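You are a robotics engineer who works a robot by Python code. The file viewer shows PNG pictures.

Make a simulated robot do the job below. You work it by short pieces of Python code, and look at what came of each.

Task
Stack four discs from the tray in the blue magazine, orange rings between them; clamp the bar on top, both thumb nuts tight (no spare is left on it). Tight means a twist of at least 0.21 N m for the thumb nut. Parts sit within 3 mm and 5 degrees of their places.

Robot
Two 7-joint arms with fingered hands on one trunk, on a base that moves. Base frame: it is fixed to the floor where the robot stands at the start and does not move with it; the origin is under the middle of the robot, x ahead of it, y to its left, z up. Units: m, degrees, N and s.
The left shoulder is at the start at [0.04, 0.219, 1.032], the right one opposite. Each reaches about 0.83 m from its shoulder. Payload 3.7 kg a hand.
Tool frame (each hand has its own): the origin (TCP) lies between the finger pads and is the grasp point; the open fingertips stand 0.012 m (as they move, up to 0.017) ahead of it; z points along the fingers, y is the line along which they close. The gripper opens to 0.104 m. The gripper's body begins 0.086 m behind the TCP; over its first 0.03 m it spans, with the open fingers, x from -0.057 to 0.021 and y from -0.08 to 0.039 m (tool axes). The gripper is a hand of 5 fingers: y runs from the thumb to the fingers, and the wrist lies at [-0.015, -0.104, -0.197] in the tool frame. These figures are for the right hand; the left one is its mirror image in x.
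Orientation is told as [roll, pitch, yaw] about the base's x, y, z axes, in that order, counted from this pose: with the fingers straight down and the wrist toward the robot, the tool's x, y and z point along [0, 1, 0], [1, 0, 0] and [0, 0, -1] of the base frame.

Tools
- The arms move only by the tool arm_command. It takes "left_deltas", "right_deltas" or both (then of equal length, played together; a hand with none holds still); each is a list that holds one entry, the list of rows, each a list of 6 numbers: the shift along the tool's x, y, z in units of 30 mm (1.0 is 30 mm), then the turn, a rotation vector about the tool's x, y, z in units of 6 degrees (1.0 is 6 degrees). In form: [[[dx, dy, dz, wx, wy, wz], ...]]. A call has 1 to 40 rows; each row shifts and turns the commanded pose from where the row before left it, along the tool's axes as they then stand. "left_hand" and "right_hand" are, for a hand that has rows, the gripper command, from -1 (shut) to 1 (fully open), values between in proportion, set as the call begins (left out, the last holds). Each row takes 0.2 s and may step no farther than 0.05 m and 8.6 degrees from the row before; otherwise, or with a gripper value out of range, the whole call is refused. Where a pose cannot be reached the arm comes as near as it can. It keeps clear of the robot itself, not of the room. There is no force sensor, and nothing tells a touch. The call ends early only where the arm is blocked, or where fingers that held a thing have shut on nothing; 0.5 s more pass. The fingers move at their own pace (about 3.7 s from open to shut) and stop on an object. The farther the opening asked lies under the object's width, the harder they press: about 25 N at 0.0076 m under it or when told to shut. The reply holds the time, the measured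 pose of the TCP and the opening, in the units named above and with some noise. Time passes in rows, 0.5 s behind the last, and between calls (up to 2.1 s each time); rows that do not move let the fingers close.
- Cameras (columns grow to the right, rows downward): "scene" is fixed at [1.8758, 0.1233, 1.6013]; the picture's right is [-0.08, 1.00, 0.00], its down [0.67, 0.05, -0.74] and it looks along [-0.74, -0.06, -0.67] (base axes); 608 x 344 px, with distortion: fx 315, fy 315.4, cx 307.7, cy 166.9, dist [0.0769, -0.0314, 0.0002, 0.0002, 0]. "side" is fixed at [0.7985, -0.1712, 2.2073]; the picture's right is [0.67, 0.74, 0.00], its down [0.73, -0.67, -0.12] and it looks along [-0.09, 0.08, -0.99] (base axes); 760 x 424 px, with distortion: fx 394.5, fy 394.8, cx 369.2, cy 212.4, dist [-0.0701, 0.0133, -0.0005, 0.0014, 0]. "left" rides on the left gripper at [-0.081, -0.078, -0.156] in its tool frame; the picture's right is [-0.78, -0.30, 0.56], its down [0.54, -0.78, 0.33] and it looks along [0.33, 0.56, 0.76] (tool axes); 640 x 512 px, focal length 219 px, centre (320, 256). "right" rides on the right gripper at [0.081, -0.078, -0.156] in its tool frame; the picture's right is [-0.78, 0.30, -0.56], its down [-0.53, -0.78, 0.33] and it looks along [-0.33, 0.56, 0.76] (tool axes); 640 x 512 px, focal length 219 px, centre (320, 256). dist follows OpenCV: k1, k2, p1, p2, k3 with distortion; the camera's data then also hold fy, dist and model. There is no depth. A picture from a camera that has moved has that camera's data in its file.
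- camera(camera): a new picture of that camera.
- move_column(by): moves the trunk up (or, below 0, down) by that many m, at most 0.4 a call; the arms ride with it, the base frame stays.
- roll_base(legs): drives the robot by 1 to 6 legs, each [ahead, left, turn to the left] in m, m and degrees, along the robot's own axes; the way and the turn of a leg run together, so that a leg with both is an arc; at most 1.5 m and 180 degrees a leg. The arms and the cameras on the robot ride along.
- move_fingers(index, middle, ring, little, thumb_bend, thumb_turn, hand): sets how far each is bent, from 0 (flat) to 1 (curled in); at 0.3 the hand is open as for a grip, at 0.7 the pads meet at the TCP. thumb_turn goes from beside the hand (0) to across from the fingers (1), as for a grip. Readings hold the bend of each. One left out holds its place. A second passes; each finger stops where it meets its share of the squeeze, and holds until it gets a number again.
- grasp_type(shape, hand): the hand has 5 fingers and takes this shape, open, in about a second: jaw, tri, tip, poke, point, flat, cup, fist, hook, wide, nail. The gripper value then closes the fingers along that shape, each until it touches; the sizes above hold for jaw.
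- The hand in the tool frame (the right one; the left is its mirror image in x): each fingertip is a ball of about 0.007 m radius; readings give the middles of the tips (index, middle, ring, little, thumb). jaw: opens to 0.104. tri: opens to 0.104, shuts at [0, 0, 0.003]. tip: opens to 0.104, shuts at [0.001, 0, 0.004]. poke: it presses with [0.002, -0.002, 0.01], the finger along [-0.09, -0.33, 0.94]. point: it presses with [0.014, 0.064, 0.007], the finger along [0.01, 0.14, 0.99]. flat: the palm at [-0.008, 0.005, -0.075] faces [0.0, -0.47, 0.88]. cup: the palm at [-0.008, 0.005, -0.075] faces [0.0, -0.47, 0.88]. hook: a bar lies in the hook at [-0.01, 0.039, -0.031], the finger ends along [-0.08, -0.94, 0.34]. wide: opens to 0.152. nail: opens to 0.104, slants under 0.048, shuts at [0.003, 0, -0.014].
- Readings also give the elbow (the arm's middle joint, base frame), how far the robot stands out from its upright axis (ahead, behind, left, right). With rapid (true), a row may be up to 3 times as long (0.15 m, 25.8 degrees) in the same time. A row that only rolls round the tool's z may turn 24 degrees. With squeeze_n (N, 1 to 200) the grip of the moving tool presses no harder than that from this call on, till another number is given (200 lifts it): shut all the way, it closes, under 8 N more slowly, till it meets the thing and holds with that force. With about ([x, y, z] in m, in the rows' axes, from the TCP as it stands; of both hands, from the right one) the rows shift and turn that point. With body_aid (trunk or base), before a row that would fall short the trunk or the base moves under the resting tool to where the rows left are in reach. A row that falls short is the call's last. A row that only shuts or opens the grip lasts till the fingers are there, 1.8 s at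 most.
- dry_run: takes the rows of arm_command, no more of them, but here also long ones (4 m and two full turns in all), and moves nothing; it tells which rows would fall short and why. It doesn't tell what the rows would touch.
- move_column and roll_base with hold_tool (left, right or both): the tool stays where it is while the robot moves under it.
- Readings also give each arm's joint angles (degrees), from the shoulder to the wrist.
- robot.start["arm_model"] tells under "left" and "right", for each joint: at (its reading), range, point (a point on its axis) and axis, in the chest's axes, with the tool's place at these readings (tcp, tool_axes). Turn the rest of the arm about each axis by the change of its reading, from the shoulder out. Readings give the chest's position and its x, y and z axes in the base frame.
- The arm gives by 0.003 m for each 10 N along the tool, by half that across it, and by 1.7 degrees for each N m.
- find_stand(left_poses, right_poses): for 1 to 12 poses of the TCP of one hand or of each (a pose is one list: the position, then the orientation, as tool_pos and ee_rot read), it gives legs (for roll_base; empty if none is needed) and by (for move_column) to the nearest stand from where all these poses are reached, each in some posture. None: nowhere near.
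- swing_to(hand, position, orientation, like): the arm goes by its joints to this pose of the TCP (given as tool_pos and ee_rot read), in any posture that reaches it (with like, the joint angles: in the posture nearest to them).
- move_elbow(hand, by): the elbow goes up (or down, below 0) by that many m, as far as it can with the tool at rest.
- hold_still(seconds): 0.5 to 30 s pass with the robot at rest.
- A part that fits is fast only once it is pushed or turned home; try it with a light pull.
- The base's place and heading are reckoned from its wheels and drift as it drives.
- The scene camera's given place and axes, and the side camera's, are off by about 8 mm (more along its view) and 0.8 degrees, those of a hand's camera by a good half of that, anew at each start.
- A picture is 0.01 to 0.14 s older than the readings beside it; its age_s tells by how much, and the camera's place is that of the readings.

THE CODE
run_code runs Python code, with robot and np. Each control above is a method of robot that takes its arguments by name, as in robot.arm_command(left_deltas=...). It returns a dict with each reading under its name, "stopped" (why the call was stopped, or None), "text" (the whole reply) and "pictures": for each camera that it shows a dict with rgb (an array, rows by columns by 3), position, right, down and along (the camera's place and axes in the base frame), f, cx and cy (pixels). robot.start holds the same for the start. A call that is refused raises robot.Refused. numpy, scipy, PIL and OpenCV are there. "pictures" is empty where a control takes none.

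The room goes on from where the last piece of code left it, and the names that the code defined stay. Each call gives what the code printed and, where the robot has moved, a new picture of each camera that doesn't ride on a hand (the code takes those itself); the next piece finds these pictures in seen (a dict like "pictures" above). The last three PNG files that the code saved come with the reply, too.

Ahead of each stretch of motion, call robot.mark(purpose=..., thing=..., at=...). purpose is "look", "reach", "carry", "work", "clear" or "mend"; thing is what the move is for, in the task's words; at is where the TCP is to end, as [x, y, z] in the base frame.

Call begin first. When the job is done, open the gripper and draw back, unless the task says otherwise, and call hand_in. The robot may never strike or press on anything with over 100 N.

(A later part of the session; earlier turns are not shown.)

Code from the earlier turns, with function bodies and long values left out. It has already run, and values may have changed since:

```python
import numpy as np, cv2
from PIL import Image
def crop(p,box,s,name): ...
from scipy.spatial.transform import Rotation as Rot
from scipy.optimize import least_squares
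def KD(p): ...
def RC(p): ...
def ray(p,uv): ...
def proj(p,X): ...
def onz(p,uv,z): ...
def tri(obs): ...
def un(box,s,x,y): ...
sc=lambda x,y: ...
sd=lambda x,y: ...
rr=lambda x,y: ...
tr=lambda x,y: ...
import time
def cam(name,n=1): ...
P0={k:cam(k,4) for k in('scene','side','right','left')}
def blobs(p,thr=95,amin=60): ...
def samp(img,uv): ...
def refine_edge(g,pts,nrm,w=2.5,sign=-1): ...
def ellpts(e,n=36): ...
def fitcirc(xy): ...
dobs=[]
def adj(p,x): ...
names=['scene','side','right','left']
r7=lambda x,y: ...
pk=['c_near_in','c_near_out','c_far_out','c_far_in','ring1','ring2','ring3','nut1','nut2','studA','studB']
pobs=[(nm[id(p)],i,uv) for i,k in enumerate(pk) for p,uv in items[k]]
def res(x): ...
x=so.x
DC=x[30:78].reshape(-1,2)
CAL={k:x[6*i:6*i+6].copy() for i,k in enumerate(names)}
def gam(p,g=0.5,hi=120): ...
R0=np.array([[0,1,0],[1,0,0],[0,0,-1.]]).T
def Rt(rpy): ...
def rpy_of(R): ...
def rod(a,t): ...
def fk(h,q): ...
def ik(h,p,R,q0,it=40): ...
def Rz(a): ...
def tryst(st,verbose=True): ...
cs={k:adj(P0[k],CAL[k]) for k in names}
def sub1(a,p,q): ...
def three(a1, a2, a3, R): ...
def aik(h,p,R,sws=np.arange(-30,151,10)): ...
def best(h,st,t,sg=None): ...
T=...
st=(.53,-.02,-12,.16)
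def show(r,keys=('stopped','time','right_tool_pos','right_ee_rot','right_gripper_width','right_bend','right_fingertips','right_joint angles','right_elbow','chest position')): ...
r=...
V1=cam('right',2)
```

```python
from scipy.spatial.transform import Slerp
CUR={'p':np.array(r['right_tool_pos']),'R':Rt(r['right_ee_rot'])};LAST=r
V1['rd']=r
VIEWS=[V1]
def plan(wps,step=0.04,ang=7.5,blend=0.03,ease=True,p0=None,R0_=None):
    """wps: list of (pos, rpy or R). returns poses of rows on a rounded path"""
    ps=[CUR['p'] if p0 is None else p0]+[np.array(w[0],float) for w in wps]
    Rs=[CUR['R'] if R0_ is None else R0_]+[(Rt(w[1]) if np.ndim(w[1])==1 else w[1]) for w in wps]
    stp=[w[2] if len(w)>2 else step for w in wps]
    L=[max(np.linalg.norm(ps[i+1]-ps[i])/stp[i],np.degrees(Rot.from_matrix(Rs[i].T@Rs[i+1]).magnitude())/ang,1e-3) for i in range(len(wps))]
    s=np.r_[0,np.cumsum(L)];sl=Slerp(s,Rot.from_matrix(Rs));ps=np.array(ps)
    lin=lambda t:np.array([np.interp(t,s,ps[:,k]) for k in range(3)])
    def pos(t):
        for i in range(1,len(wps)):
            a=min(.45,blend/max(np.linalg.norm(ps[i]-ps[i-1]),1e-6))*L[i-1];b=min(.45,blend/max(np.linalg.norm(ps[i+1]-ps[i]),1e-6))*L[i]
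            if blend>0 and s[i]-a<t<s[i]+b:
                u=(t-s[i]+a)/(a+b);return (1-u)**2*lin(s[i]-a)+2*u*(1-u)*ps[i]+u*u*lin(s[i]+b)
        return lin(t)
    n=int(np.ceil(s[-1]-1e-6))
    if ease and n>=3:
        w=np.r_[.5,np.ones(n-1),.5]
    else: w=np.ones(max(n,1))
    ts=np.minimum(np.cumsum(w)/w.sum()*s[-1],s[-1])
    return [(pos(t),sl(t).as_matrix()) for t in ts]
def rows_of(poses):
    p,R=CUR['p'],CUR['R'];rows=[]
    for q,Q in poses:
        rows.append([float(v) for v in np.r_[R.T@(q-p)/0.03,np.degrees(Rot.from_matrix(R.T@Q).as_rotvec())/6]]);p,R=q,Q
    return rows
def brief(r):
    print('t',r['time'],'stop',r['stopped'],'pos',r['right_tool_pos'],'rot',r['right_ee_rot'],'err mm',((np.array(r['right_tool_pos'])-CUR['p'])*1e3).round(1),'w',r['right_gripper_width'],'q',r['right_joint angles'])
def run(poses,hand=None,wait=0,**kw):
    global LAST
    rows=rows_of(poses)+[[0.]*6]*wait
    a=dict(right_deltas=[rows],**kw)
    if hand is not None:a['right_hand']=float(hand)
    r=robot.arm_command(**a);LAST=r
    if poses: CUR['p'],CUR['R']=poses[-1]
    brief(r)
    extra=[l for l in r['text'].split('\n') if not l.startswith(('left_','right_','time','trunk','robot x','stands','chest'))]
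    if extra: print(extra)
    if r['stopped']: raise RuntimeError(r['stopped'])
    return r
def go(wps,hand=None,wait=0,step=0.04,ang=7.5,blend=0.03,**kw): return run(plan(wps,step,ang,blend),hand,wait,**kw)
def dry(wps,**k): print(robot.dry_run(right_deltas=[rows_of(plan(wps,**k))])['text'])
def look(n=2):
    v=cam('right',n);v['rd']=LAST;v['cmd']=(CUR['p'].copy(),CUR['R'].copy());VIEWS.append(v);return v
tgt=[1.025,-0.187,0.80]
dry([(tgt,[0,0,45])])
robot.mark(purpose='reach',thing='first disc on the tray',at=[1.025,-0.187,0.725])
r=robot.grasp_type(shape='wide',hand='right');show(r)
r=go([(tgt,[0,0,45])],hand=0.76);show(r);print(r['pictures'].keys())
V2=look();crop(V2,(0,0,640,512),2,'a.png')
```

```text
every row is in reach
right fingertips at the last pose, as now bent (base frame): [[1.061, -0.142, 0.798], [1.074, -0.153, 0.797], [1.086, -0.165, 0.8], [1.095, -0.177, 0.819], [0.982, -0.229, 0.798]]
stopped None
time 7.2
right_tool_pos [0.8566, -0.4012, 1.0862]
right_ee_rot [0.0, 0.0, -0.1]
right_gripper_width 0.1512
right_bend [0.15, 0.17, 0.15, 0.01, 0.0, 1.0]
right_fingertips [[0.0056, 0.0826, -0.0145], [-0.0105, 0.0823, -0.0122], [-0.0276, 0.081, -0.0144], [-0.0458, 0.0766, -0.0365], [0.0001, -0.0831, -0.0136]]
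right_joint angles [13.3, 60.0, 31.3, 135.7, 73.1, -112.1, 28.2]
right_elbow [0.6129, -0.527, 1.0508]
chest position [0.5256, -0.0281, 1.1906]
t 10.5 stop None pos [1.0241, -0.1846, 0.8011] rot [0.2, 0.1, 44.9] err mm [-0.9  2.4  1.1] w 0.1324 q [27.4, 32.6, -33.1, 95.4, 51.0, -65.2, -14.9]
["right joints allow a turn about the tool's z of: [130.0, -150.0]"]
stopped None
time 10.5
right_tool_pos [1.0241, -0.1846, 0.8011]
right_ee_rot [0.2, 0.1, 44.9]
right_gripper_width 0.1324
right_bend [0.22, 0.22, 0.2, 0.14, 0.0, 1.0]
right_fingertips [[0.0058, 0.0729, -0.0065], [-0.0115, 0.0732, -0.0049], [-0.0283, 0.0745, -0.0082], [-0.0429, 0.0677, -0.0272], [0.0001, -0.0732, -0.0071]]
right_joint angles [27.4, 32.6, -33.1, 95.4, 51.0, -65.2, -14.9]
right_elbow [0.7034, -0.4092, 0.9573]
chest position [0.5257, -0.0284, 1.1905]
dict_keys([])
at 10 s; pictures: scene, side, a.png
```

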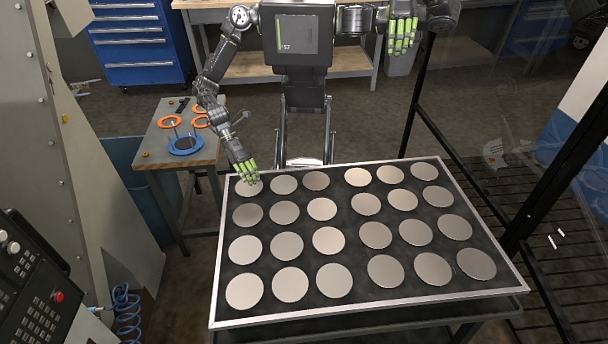

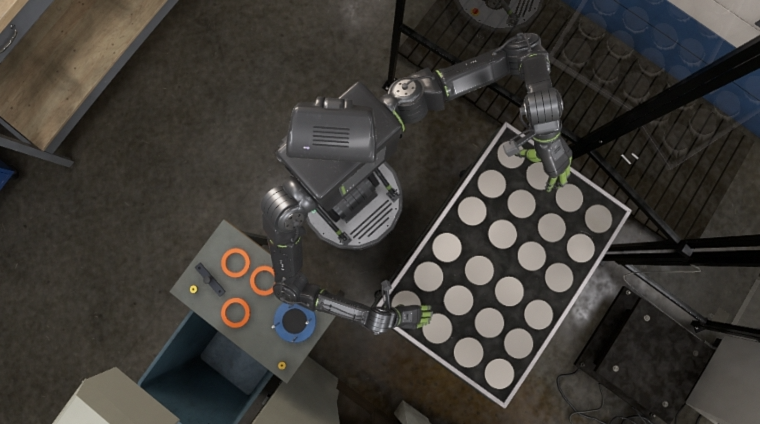

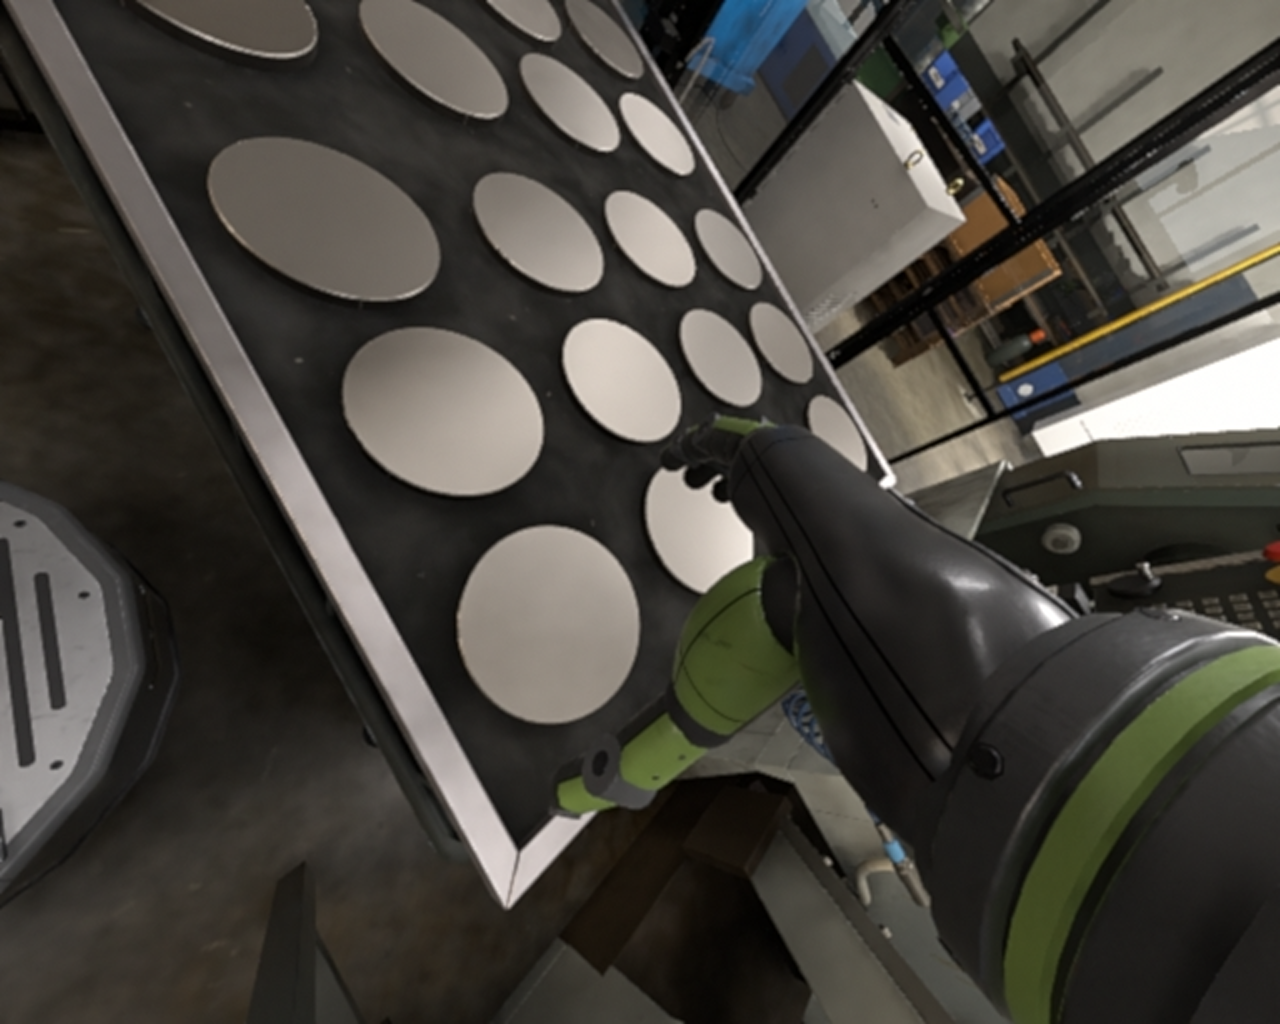

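```python
for v,rd in((P0['right'],robot.start),(V1,V1['rd']),(V2,V2['rd'])):
    R,C=RC(v);Rw=Rt(rd['right_ee_rot']);print(Rw.T@(C-rd['right_tool_pos']),(R@Rw).ravel())
for i in range(3):
    q=robot.camera(camera='right')['pictures']['right'];print(q['position'],q['along'],q['age_s'])
crop(gam(V2,0.6,200),(60,0,290,160),6,'a.png')
crop(gam(V2,0.6,200),(160,150,350,370),5,'b.png')
crop(V1,(200,320,320,440),9,'c.png')
```

```text
[ 0.0793 -0.0769 -0.155 ] [-0.7768  0.2961 -0.5558 -0.5344 -0.7768  0.3331 -0.3332  0.5558  0.7617]
[ 0.0816 -0.0777 -0.1551] [-0.7765  0.2955 -0.5565 -0.5336 -0.7781  0.3314 -0.3351  0.5543  0.7619]
[ 0.0806 -0.0796 -0.1559] [-0.7756  0.2955 -0.5577 -0.5358 -0.7754  0.3343 -0.3337  0.5581  0.7597]
[ 0.9114 -0.1839  0.9574] [ 0.6281  0.1586 -0.7619] 0.104
[ 0.9114 -0.1839  0.9574] [ 0.6281  0.1586 -0.7619] 0.104
[ 0.9114 -0.1839  0.9574] [ 0.6281  0.1586 -0.7619] 0.104
at 10 s; pictures: a.png, b.png, c.png
```

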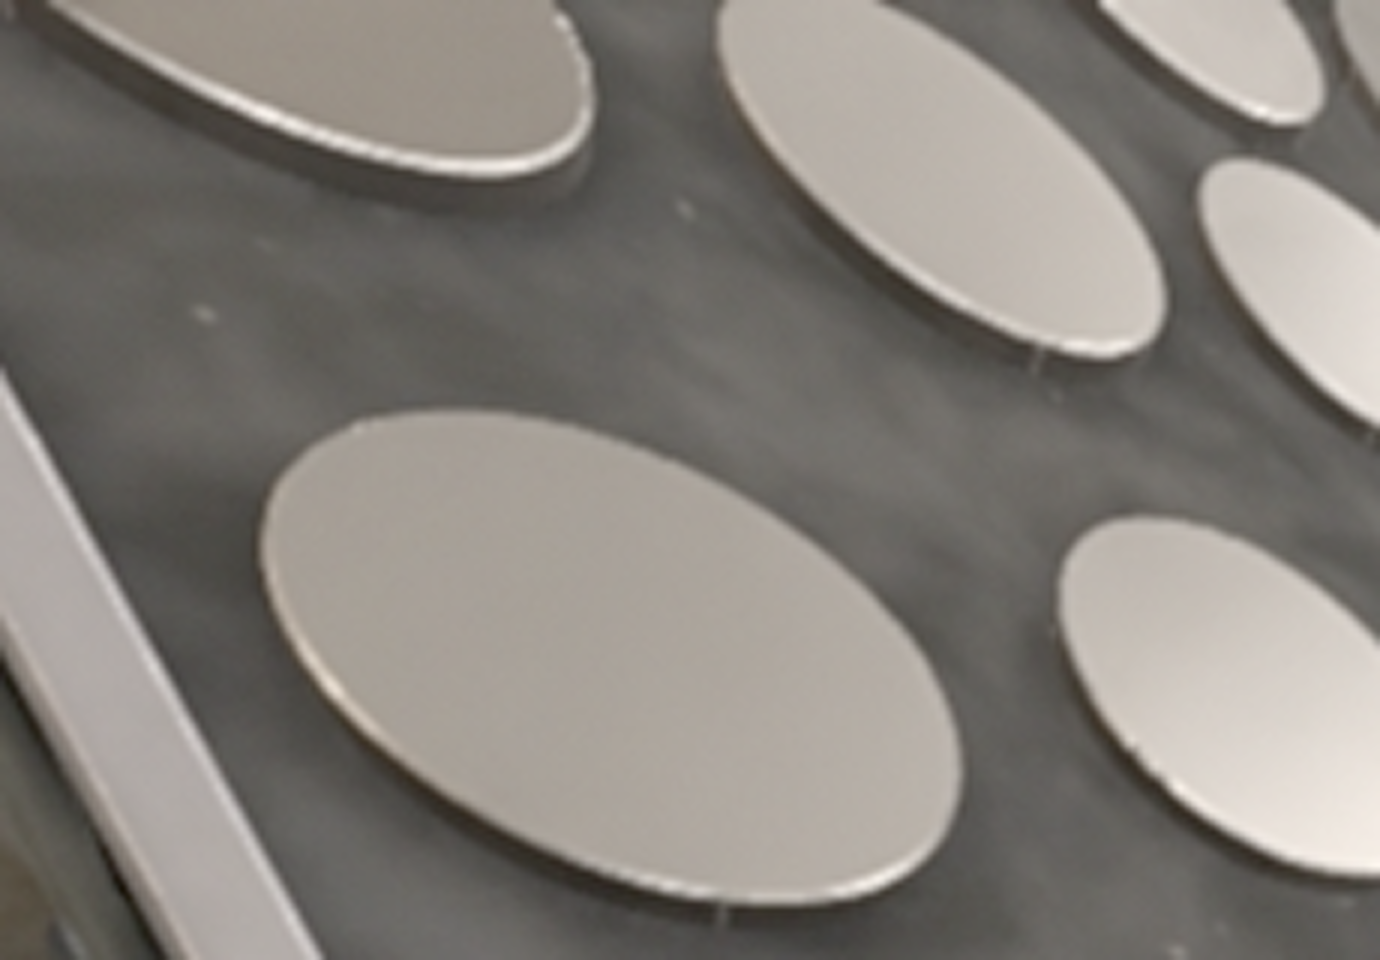

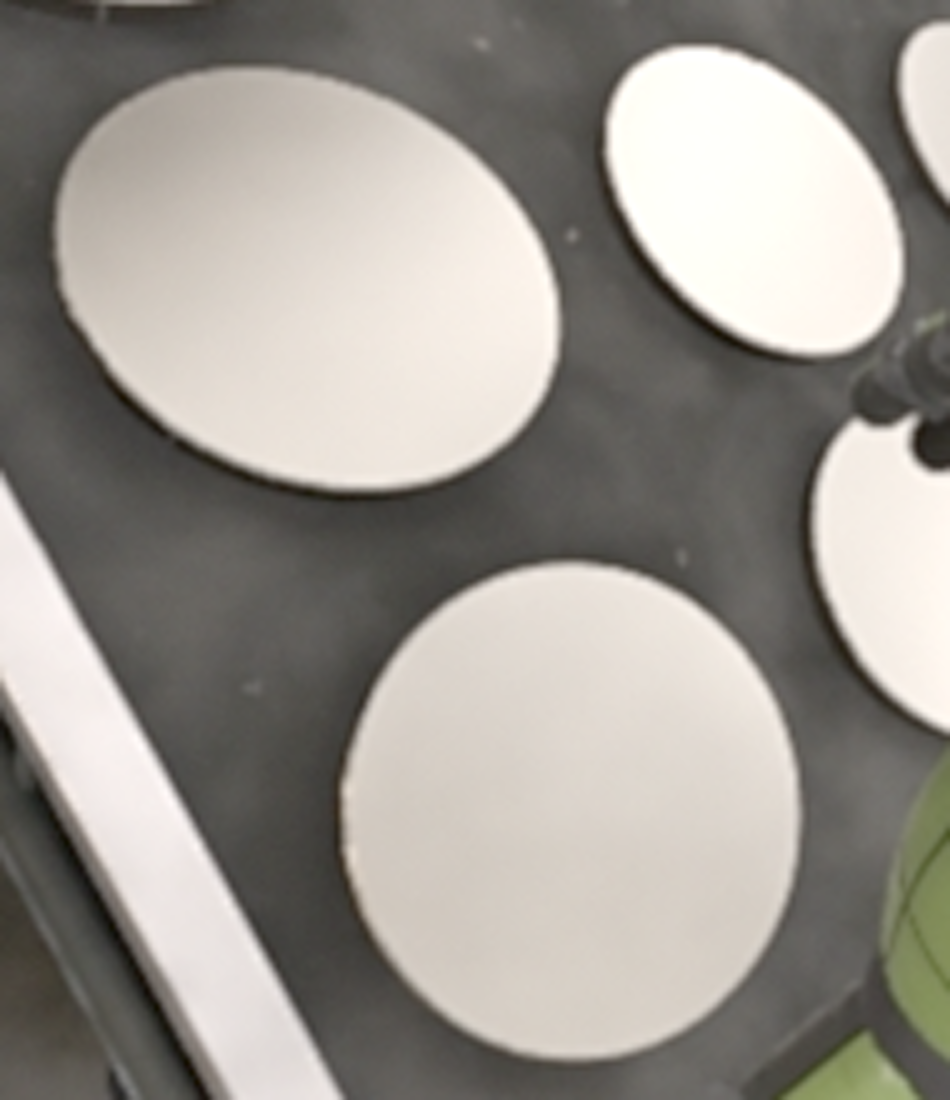

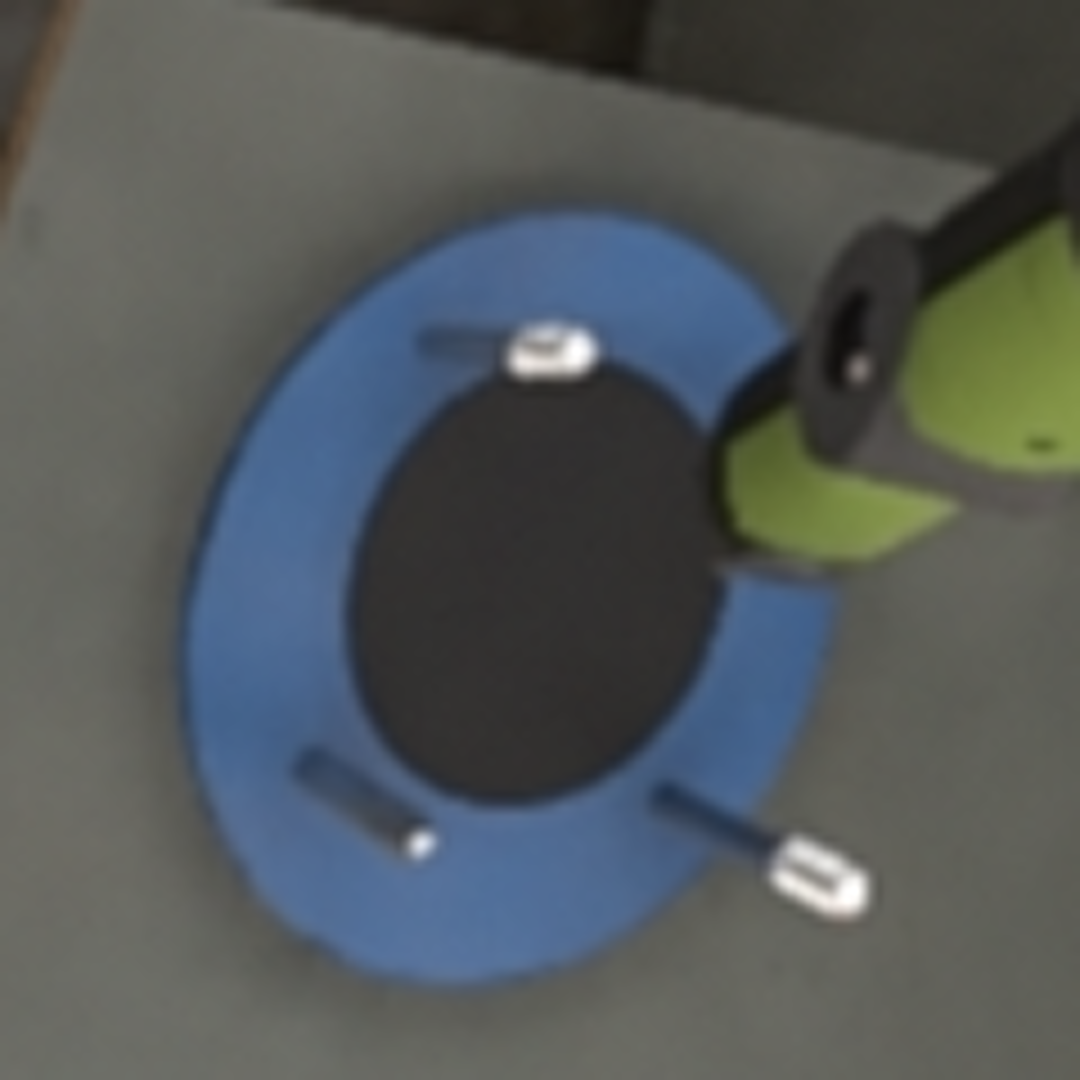

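```python
MP=np.array([0.0808,-0.0777,-0.1556]);MR=RC(P0['right'])[0]@R0   # rows: cam axes in tool frame
def toolpose(v):
    R,C=RC(v);Rw=R.T@MR;return C-Rw@MP,Rw
for v in(V1,V2): p,R=toolpose(v);print(p,rpy_of(R))
def circ(c,r,z,n=48,a0=0,a1=360):
    t=np.radians(np.linspace(a0,a1,n,endpoint=False));return np.c_[c[0]+r*np.cos(t),c[1]+r*np.sin(t),np.full(n,z)]
def circ_edges(p,g,c,r,z,n=48,w=3,sign=-1,thr=8,a0=0,a1=360,far=False):
    X=circ(c,r,z,n,a0,a1);u=proj(p,X);tg=proj(p,circ(c,r,z,n,a0+.1,a1+.1))-u;tg/=np.linalg.norm(tg,axis=1)[:,None]
    nr=np.c_[tg[:,1],-tg[:,0]];o=proj(p,circ(c,r+.001,z,n,a0,a1))-u;nr*=np.sign((nr*o).sum(1))[:,None]
    pts,s=refine_edge(g,u,nr,w,sign)
    R,C=RC(p)
    ok=(s>thr)&(u[:,0]>w+2)&(u[:,1]>w+2)&(u[:,0]<g.shape[1]-w-2)&(u[:,1]<g.shape[0]-w-2)&((X-C)@R[2]>0.02)&(np.linalg.norm(pts-u,axis=1)<w-.3)
    if far: ok&=far*((X[:,:2]-c)*(C[:2]-X[:,:2])).sum(1)<0
    return pts[ok]
def cres(p,pts,c,r,z):
    Y=onz(p,pts,z).reshape(-1,3);d=Y[:,:2]-c;n=np.linalg.norm(d,axis=1)
    Z=np.c_[c+d/n[:,None]*r,np.full(len(n),z)]
    u=proj(p,Z);tg=proj(p,Z+1e-4*np.c_[-d[:,1],d[:,0],0*n]/n[:,None])-u;tg/=np.linalg.norm(tg,axis=1)[:,None]
    return -((pts-u)[:,0]*tg[:,1]-(pts-u)[:,1]*tg[:,0])
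def find_circle(p,g,c,r,z,ws=(7,3,2),**k):
    c=np.array(c,float)
    for w in ws:
        pts=circ_edges(p,g,c,r,z,w=w,**k)
        if len(pts)<10: return None
        s=least_squares(lambda x:cres(p,pts,x[:2],x[2],z),np.r_[c,r],loss='cauchy',f_scale=.4,x_scale=.001);c,r=s.x[:2],s.x[2]
    ok=np.abs(s.fun)<.8
    return c,r,pts[ok],np.sqrt(np.mean(s.fun[ok]**2))
HV=[V1,V2];hobs=[]
for i,v in enumerate(HV):
    p=adj(v,CAL['right'])
    for j in range(24):
        f=find_circle(p,v['rgb'].mean(2),DC[j],.055,.7187)
        if f and len(f[2])>36 and np.linalg.norm(f[0]-DC[j])<.015: hobs.append((i,j,f[2]));print(i,j,((f[0]-DC[j])*1e3).round(1),round(f[1],4),len(f[2]),round(f[3],2))
p=adj(V2,CAL['right'])
for a,b in(((722,893),(719,930)),((1043,344),(1034,374))):
    top=onz(p,un((60,0),6,*a),.7187);hs=np.linspace(0,.015,151)
    print(hs[np.argmin(np.linalg.norm(proj(p,top-hs[:,None]*[0,0,1])-un((60,0),6,*b),axis=1))])
```

```text
[ 0.8563 -0.4006  1.0852] [-0.0783  0.0681 -0.0938]
[ 1.0234 -0.1858  0.8017] [ 0.1141 -0.0494 44.9631]
0 0 [0.5 1.5] 0.0557 48 0.18
0 1 [1.  1.2] 0.0555 48 0.17
0 2 [-0.   0.8] 0.0556 48 0.22
0 3 [1.3 0.8] 0.0555 48 0.14
0 4 [0.5 0.9] 0.0555 48 0.2
0 5 [-0.5  0.2] 0.0556 48 0.19
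0 6 [1.5 0.4] 0.0553 48 0.14
0 7 [0.8 0.5] 0.0553 48 0.17
0 8 [0.2 0.2] 0.0553 48 0.19
0 10 [1.1 0.2] 0.055 48 0.15
0 11 [0.3 0. ] 0.0551 48 0.19
1 2 [8.6 1.9] 0.0566 48 0.24
1 4 [7.4 1.6] 0.0565 48 0.25
1 5 [7.2 2.9] 0.0565 48 0.23
1 6 [ 4.4 -2.1] 0.0557 48 0.21
1 7 [5.7 0.7] 0.0561 48 0.14
1 8 [6.7 2.9] 0.0566 48 0.23
1 9 [6.9 5.1] 0.0569 48 0.28
1 10 [ 3.8 -0.2] 0.0556 48 0.17
1 11 [4.8 1.9] 0.0561 48 0.28
1 12 [5.4 4.3] 0.0565 48 0.3
1 14 [2.6 0.8] 0.0559 48 0.21
0.010299999999999998
0.0081
at 10 s; pictures: none, as the robot has not moved
```

```python
def drift(p,d):
    R,C=RC(p);q=dict(p);B=rod(np.array([0,0,1.]),d[2]);o=np.array([.52,-.03,0])
    q['position']=B@(C-o)+o+[d[0],d[1],0];q['right'],q['down'],q['along']=R@B.T;return q
c9=lambda x,y:un((200,320),9,x,y)
PT={k:x[78:].reshape(-1,3)[i] for i,k in enumerate(pk)}
fobs=[(k,pk[i],uv) for k,i,uv in pobs]
PT['postC']=np.array([.7388,-.4919,.802]);PT['postD']=np.array([.836,-.561,.802])
fobs+=[('scene','postC',sc(657,352)),('side','postC',sd(772,581)),('right','postC',r7(395,275)),('scene','postD',sc(435,465)),('side','postD',sd(795,789)),('right','postD',r7(545,229))]
hpo=[(0,'studA',c9(850,895)),(0,'studB',c9(577,351)),(0,'postC',c9(420,843)),(0,'c_far_in',rr(421,632))]
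def bundle():
    global CAL,DC,PT,ZD,DR,RD
    ks=list(PT);nv=len(HV)
    def res(x):
        cal={k:x[6*i:6*i+6] for i,k in enumerate(names)};dr=x[24:27];z,r=x[27:29];bias=dict(zip(names,x[29:33]));c=x[33:81].reshape(-1,2)
        X=dict(zip(ks,x[81:81+3*len(ks)].reshape(-1,3)));nz=x[81+3*len(ks):].reshape(-1,6)
        cams={k:drift(adj(P0[k],cal[k]),dr) for k in names};hv=[adj(v,cal['right']+nz[i]) for i,v in enumerate(HV)]
        o=[(cres(cams[k],pts[::2],c[j],r,z)-bias[k])/.4 for k,j,pts in dobs]
        o+=[(cres(hv[i],pts[::2],c[j],r,z)-bias['right'])/.4 for i,j,pts in hobs]
        o+=[(proj(cams[k],X[n])[0]-uv)/.5 for k,n,uv in fobs]+[(proj(hv[i],X[n])[0]-uv)/.5 for i,n,uv in hpo]
        zz=np.array([X[k][2] for k in pk[:4]]);o.append((zz-zz.mean())/.0003)
        for i,k in enumerate(names):
            s=1 if i<2 else .55
            o+=[cal[k][:3]/(.005*s),cal[k][3:]/np.radians(.5*s)]
        o+=[dr/[.005,.005,.005],x[29:33]/.15,(nz/[3e-4,3e-4,3e-4,6e-4,6e-4,6e-4]).ravel()]
        return np.concatenate(o)
    x0=np.r_[np.concatenate([CAL[k] for k in names]),0,0,0,.7187,.055,0,0,0,0,DC.ravel(),np.concatenate([PT[k] for k in ks]),np.zeros(6*nv)]
    so=least_squares(res,x0,x_scale='jac',max_nfev=5);x=so.x;sd_=np.sqrt(np.diag(np.linalg.inv(so.jac.T@so.jac)))
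    CAL={k:x[6*i:6*i+6].copy() for i,k in enumerate(names)};DR=x[24:27];ZD,RD=x[27:29];DC=x[33:81].reshape(-1,2);PT=dict(zip(ks,x[81:81+3*len(ks)].reshape(-1,3)))
    print('rms',np.sqrt(np.mean(so.fun**2)),'right',CAL['right'][:3],np.degrees(CAL['right'][3:]),'sd',sd_[12:15],np.degrees(sd_[15:18]),'drift',DR,'z,r',ZD,RD,sd_[27],x[29:33]);print(x[81+3*len(ks):].reshape(-1,6))
    print(DC[[6,10,3,7,14]]);[print(k,v) for k,v in PT.items()]
t=time.time();bundle();print(time.time()-t)
def over(v,box,s,name,circs=(),pts=(),tips=True,g=0.7,cal=None):
    p=adj(v,CAL[v['name']] if cal is None else cal)
    if v['name']!='right': p=drift(p,DR)
    x0,y0,x1,y1=box;im=cv2.resize(np.ascontiguousarray(gam(v,g,255)[y0:y1,x0:x1]).astype(np.uint8),None,fx=s,fy=s,interpolation=cv2.INTER_CUBIC)
    f=lambda u:tuple(int(round(a)) for a in(u-[x0,y0]+.5)*s-.5)
    for c in circs:
        for u in proj(p,circ(*c)): cv2.circle(im,f(u),1,(255,0,0),-1)
    for X in pts: cv2.drawMarker(im,f(proj(p,X)[0]),(255,0,255),cv2.MARKER_CROSS,9,1)
    if tips and 'rd' in v:
        tp,tR=toolpose(v);C=RC(p)[1]
        for t in v['rd']['right_fingertips']:
            X=tp+tR@t;d=(X-C)/np.linalg.norm(X-C);a=np.cross(d,[0,0,1.]);a/=np.linalg.norm(a);b=np.cross(d,a)
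            for u in proj(p,[X+.007*(a*np.cos(k)+b*np.sin(k)) for k in np.linspace(0,6.28,24)]): cv2.circle(im,f(u),1,(0,255,255),-1)
    Image.fromarray(im).save(name)
over(V2,(220,200,390,420),5,'a.png',circs=[(DC[6],RD,ZD)])
over(V1,(200,200,390,440),5,'b.png',pts=[PT[k] for k in('studA','studB','postC','postD')])
```

```text
rms 0.371386575668362 right [ 0.0028 -0.0005  0.0008] [-0.1156  0.5194  0.1951] sd [0.0011 0.0011 0.0016] [0.0682 0.0515 0.0878] drift [ 0.0047 -0.0018  0.0037] z,r 0.7244197258799167 0.05399412486774376 0.002026148154897558 [0.1108 0.1474 0.4708 0.5623]
[[ 0.0002 -0.0001 -0.0002  0.0005 -0.0002  0.0003]
 [-0.0002  0.      0.0002 -0.0007  0.0001 -0.0003]]
[[ 1.0266 -0.1849]
 [ 1.0053 -0.0514]
 [ 1.1651 -0.1572]
 [ 1.1444 -0.0291]
 [ 0.9734  0.0726]]
c_near_in [ 0.3278 -0.4799  0.7216]
c_near_out [ 0.3978 -0.809   0.7216]
c_far_out [ 0.9408 -0.6981  0.7217]
c_far_in [ 0.8719 -0.3676  0.7216]
ring1 [ 0.4827 -0.5493  0.727 ]
ring2 [ 0.6069 -0.5111  0.728 ]
ring3 [ 0.6238 -0.6684  0.7306]
nut1 [ 0.4531 -0.7301  0.7344]
nut2 [ 0.8802 -0.6631  0.7377]
studA [ 0.7579 -0.5724  0.825 ]
studB [ 0.8269 -0.4755  0.8242]
postC [ 0.744  -0.49    0.8097]
postD [ 0.8416 -0.5585  0.8059]
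11.45974063873291
at 10 s; pictures: a.png, b.png
```

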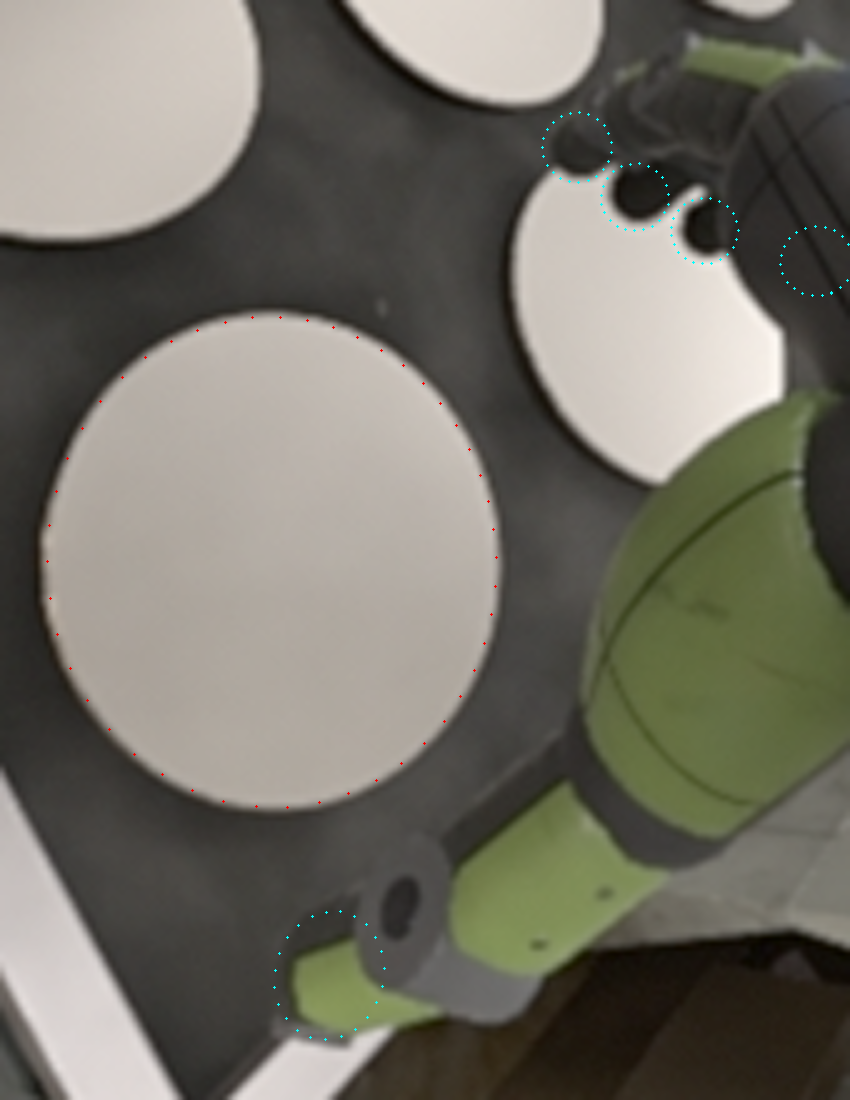

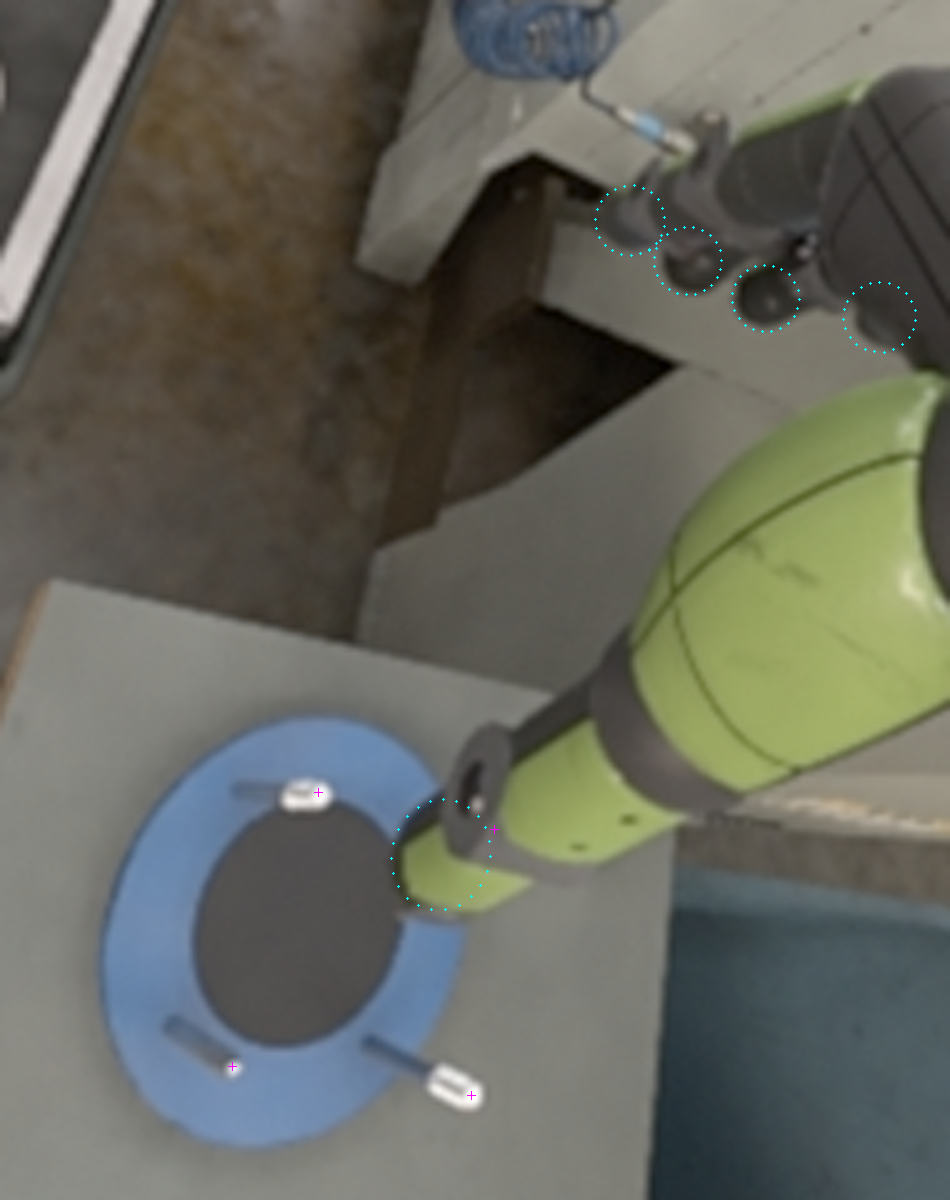

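```python
def tcp_for(c,z,yaw,off=(-0.003,0,0)):
    R=Rt([0,0,yaw]);o=R@np.array(off);return np.array([c[0]-o[0],c[1]-o[1],z])
def sync(v):
    p,R=toolpose(v);print('true-cmd mm',((p-CUR['p'])*1e3).round(1),'rpy',rpy_of(R).round(2));CUR['p'],CUR['R']=p,R
sync(V2)
r=go([(tcp_for(DC[6],0.727,45),[0,0,45])],step=0.025)
V3=look();sync(V3)
HV.append(V3);p=adj(V3,CAL['right'])
for j in range(24):
    f=find_circle(p,V3['rgb'].mean(2),DC[j],.055,ZD)
    if f and len(f[2])>34 and np.linalg.norm(f[0]-DC[j])<.012: hobs.append((2,j,f[2]));print(j,((f[0]-DC[j])*1e3).round(1),round(f[1],4),len(f[2]),round(f[3],2))
bundle()
over(V3,(220,200,420,420),5,'a.png',circs=[(DC[6],RD,ZD)])
crop(V3,(0,0,640,512),2,'b.png')
```

```text
true-cmd mm [-1.6  1.2  1.7] rpy [ 0.11 -0.05 44.96]
t 11.7 stop None pos [1.025, -0.1835, 0.7283] rot [0.2, 0.1, 44.9] err mm [ 0.5 -0.7  1.3] w 0.1324 q [24.4, 28.9, -35.4, 84.3, 50.0, -55.1, -22.1]
["right joints allow a turn about the tool's z of: [100.0, -90.0]"]
true-cmd mm [0.9 0.5 1. ] rpy [ 0.21 -0.04 44.9 ]
0 [1.3 0.7] 0.0553 48 0.25
2 [1.6 1.1] 0.0555 48 0.28
4 [2.2 1.8] 0.0555 48 0.33
5 [1.3 0.9] 0.0555 46 0.34
7 [1.5 1.7] 0.0552 48 0.25
8 [2.7 2.3] 0.0559 48 0.3
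9 [3.3 3.4] 0.0558 48 0.33
10 [0.8 1.9] 0.0546 48 0.23
11 [1.9 2.2] 0.0553 48 0.34
rms 0.40191220514304565 right [ 0.0022 -0.0003 -0.0002] [-0.1257  0.5592  0.18  ] sd [0.0011 0.001  0.0015] [0.0671 0.0473 0.0869] drift [ 0.0054 -0.0015  0.0032] z,r 0.7254367942193903 0.053858414817081535 0.0019402111364528302 [0.1256 0.1617 0.496  0.5735]
[[ 0.0001 -0.0001 -0.0002  0.0004 -0.0002  0.0006]
 [-0.0001 -0.0004  0.0003 -0.0006 -0.0001  0.0001]
 [-0.0001  0.0005  0.     -0.0002  0.0003 -0.001 ]]
[[ 1.0254 -0.1846]
 [ 1.0042 -0.0512]
 [ 1.1638 -0.157 ]
 [ 1.143  -0.0291]
 [ 0.9724  0.0725]]
c_near_in [ 0.3274 -0.479   0.7228]
c_near_out [ 0.3971 -0.8078  0.7228]
c_far_out [ 0.9396 -0.6971  0.7228]
c_far_in [ 0.8709 -0.367   0.7228]
ring1 [ 0.4821 -0.5483  0.7281]
ring2 [ 0.6062 -0.5103  0.7291]
ring3 [ 0.623  -0.6674  0.7316]
nut1 [ 0.4525 -0.7289  0.7355]
nut2 [ 0.8791 -0.6621  0.7387]
studA [ 0.7569 -0.5716  0.8259]
studB [ 0.8259 -0.4747  0.8252]
postC [ 0.7431 -0.4892  0.8107]
postD [ 0.8406 -0.5576  0.807 ]
at 12 s; pictures: scene, side, a.png, b.png
```

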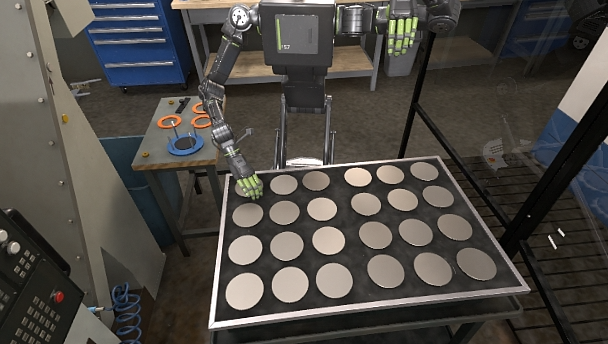

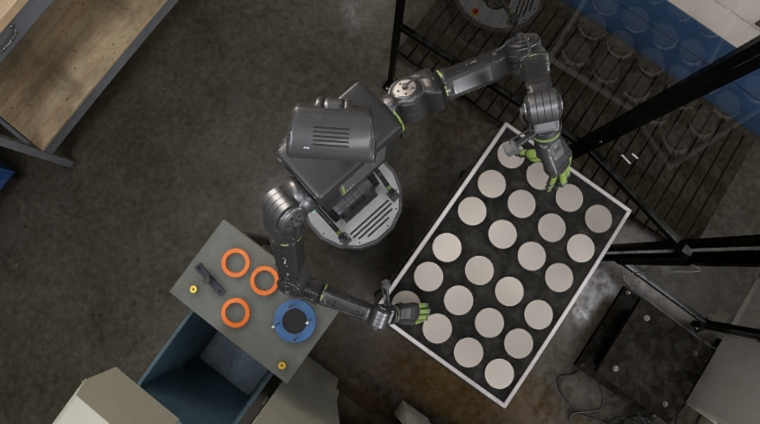

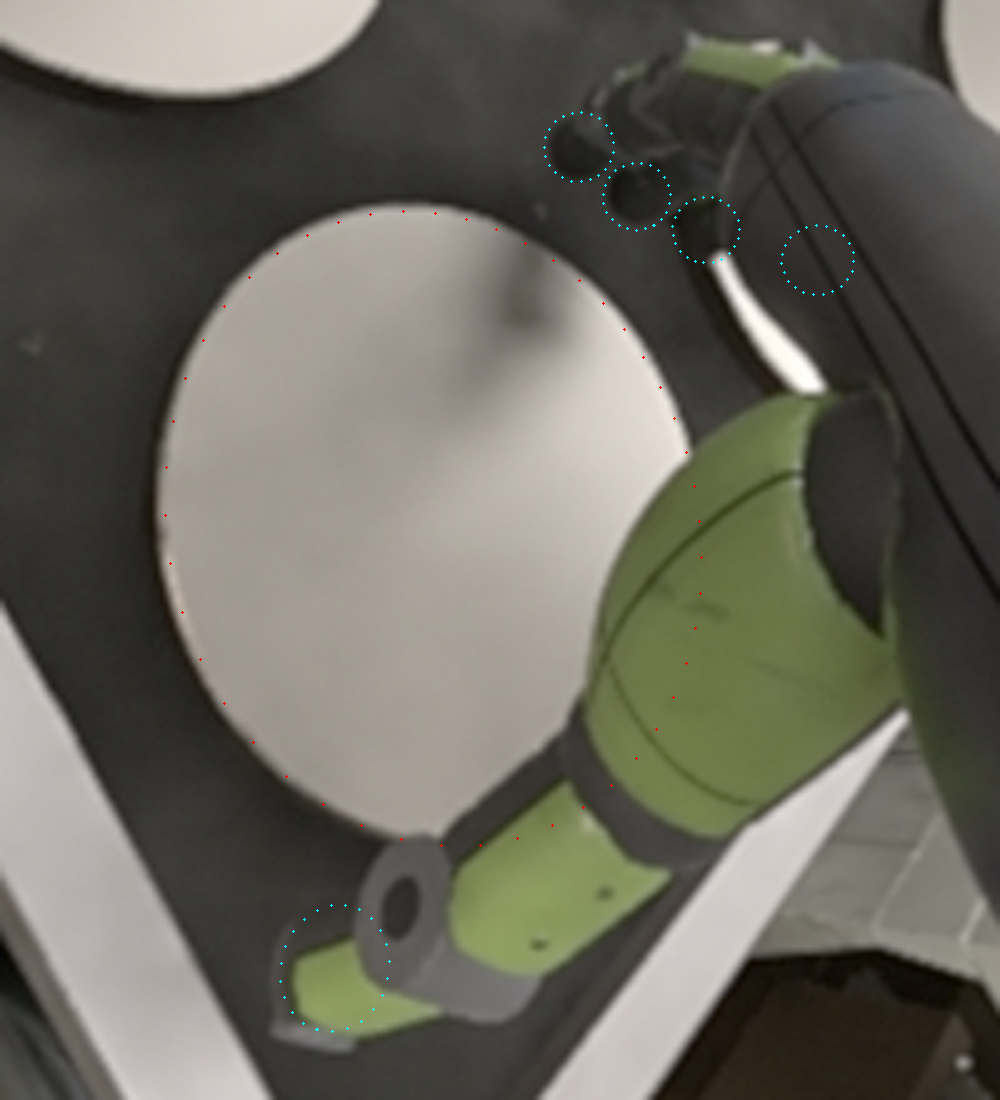

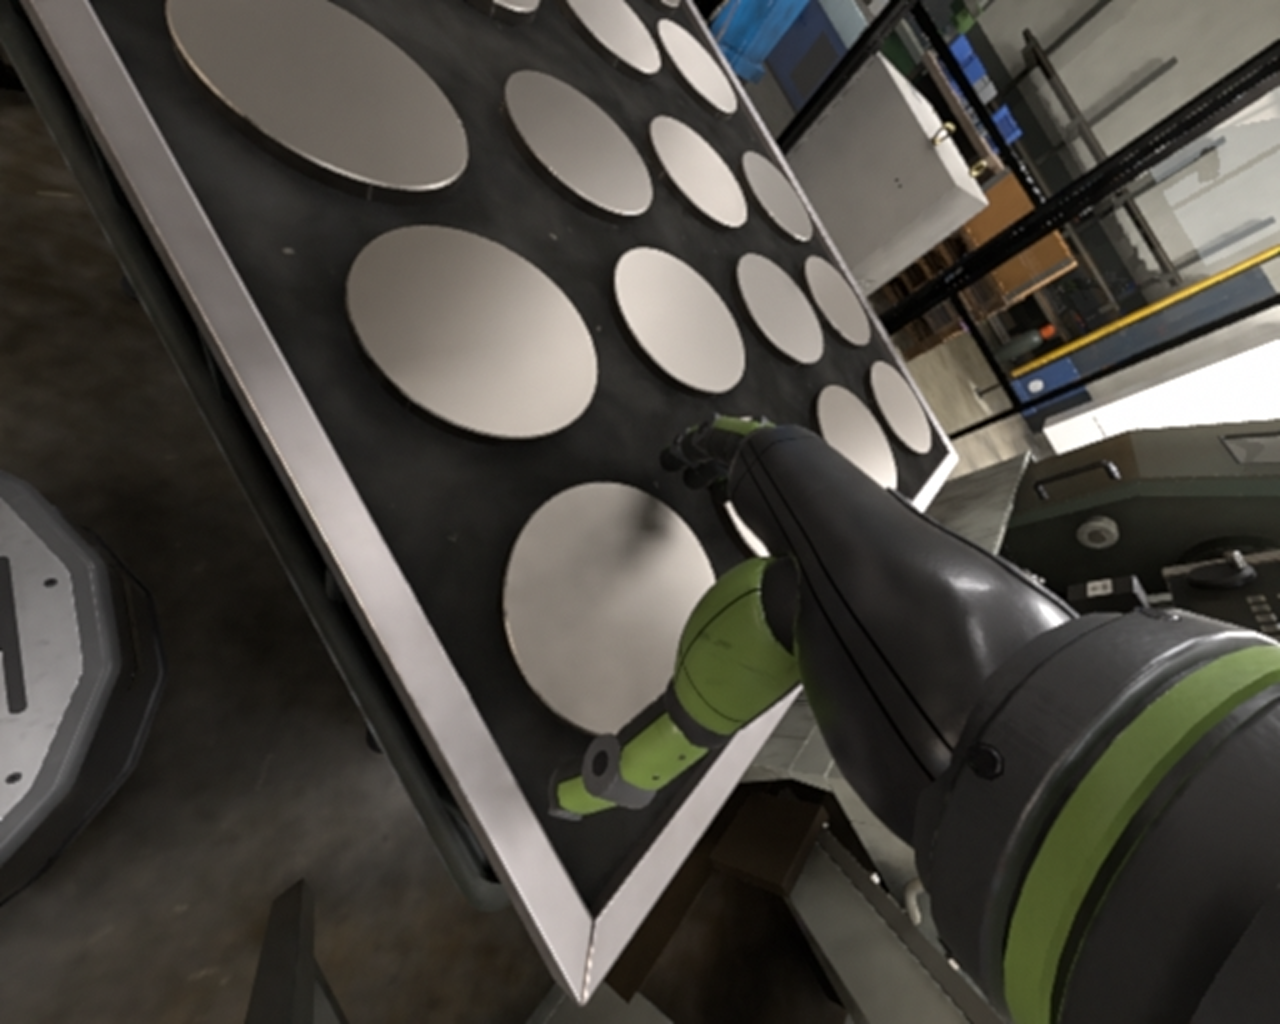

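```python
r=go([(tcp_for(DC[6],0.7245,45),[0,0,45])],hand=0.2,wait=5,squeeze_n=25);show(r)
V4=look();p,R=toolpose(V4);print(p,rpy_of(R))
over(V4,(220,200,420,420),5,'a.png',circs=[(DC[6],RD,ZD)])
```

```text
t 13.3 stop None pos [1.0248, -0.1816, 0.726] rot [-0.2, -0.1, 44.9] err mm [1.5 0.9 1.5] w 0.1026 q [24.2, 28.9, -35.5, 84.5, 49.5, -54.8, -21.8]
["right joints allow a turn about the tool's z of: [100.0, -90.0]"]
stopped None
time 13.3
right_tool_pos [1.0248, -0.1816, 0.726]
right_ee_rot [-0.2, -0.1, 44.9]
right_gripper_width 0.1026
right_bend [0.3, 0.31, 0.35, 0.37, 0.3, 0.97]
right_fingertips [[0.0062, 0.057, 0.0035], [-0.0111, 0.0585, 0.0045], [-0.029, 0.0529, 0.0016], [-0.0426, 0.0505, -0.0163], [0.0007, -0.0591, 0.0016]]
right_joint angles [24.2, 28.9, -35.5, 84.5, 49.5, -54.8, -21.8]
right_elbow [0.6945, -0.392, 0.9393]
chest position [0.5253, -0.028, 1.1905]
[ 1.0252 -0.1816  0.7271] [-0.2521 -0.0322 44.9643]
at 13 s; pictures: scene, side, a.png
```

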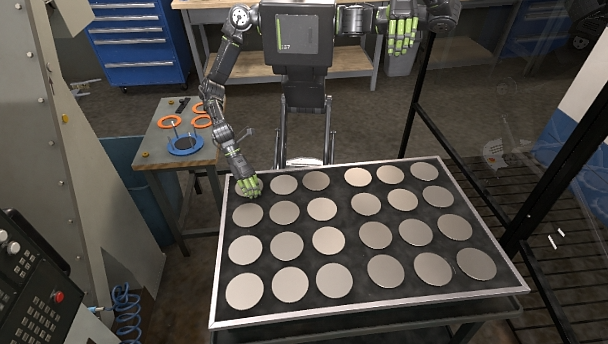

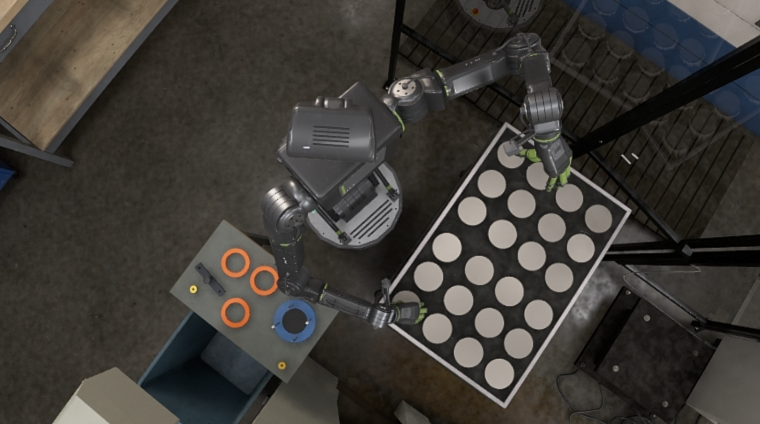

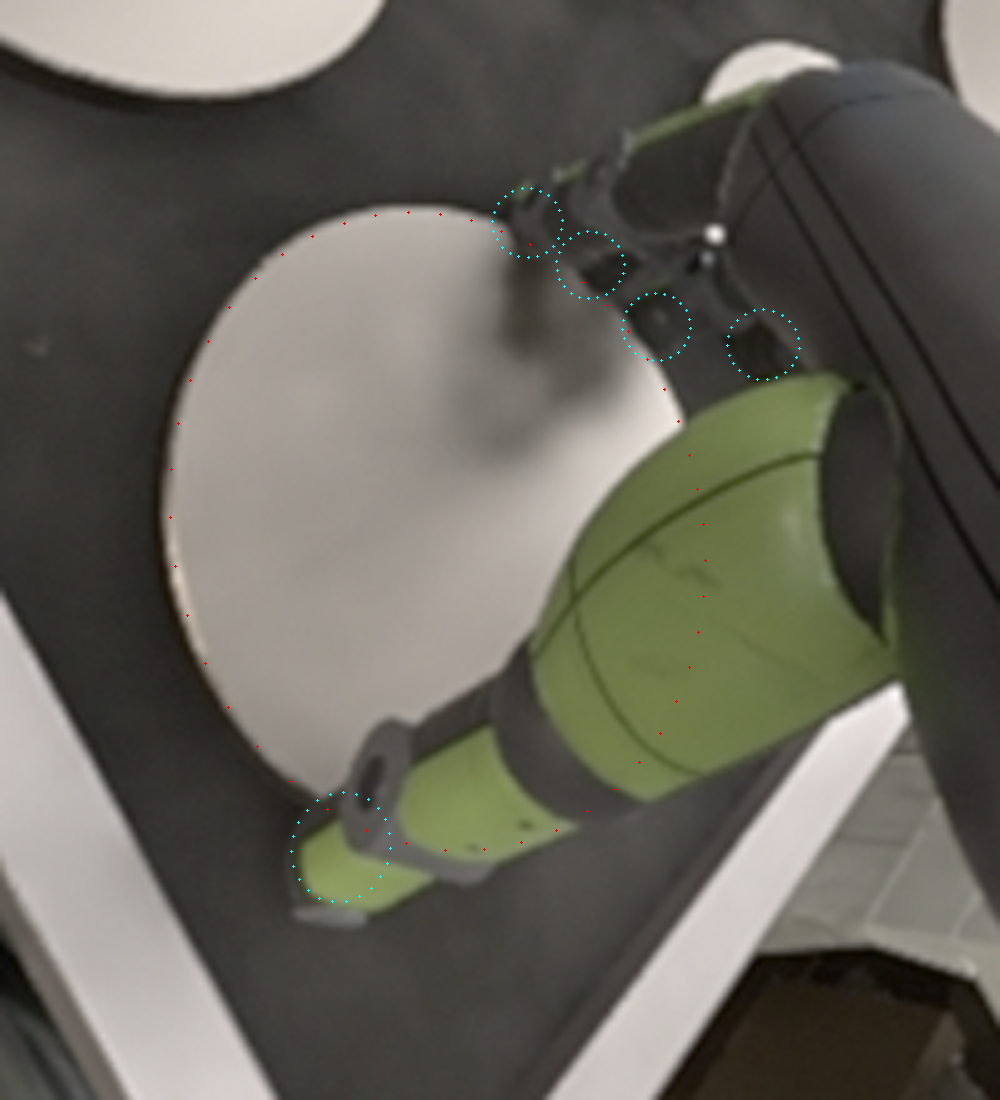

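```python
robot.mark(purpose='carry',thing='first disc',at=[0.7915,-0.521,0.75])
r=go([(CUR['p']+[0,0,.03],CUR['R'])],step=0.01);show(r)
V5=look();p,R=toolpose(V5);print(p-CUR['p'],rpy_of(R))
over(V5,(220,200,420,420),5,'a.png',circs=[(DC[6],RD,ZD+p[2]-.7271)])
crop(cam('scene'),(200,130,300,220),9,'b.png')
```

```text
t 14.5 stop None pos [1.025, -0.185, 0.752] rot [-0.2, 0.2, 44.9] err mm [ 1.7 -2.5 -2.5] w 0.0901 q [25.1, 30.5, -34.8, 88.9, 49.5, -58.7, -19.0]
["right joints allow a turn about the tool's z of: [120.0, -110.0]"]
stopped None
time 14.5
right_tool_pos [1.025, -0.185, 0.752]
right_ee_rot [-0.2, 0.2, 44.9]
right_gripper_width 0.0901
right_bend [0.35, 0.35, 0.35, 0.35, 0.35, 0.98]
right_fingertips [[0.0054, 0.0522, 0.0037], [-0.0105, 0.0518, 0.0036], [-0.029, 0.0529, 0.0016], [-0.0425, 0.0519, -0.0161], [-0.0002, -0.0532, 0.003]]
right_joint angles [25.1, 30.5, -34.8, 88.9, 49.5, -58.7, -19.0]
right_elbow [0.6947, -0.3992, 0.9455]
chest position [0.5256, -0.0283, 1.1905]
[ 0.0017 -0.0026 -0.0021] [-0.3012  0.1958 44.8861]
at 15 s; pictures: scene, side, a.png, b.png
```

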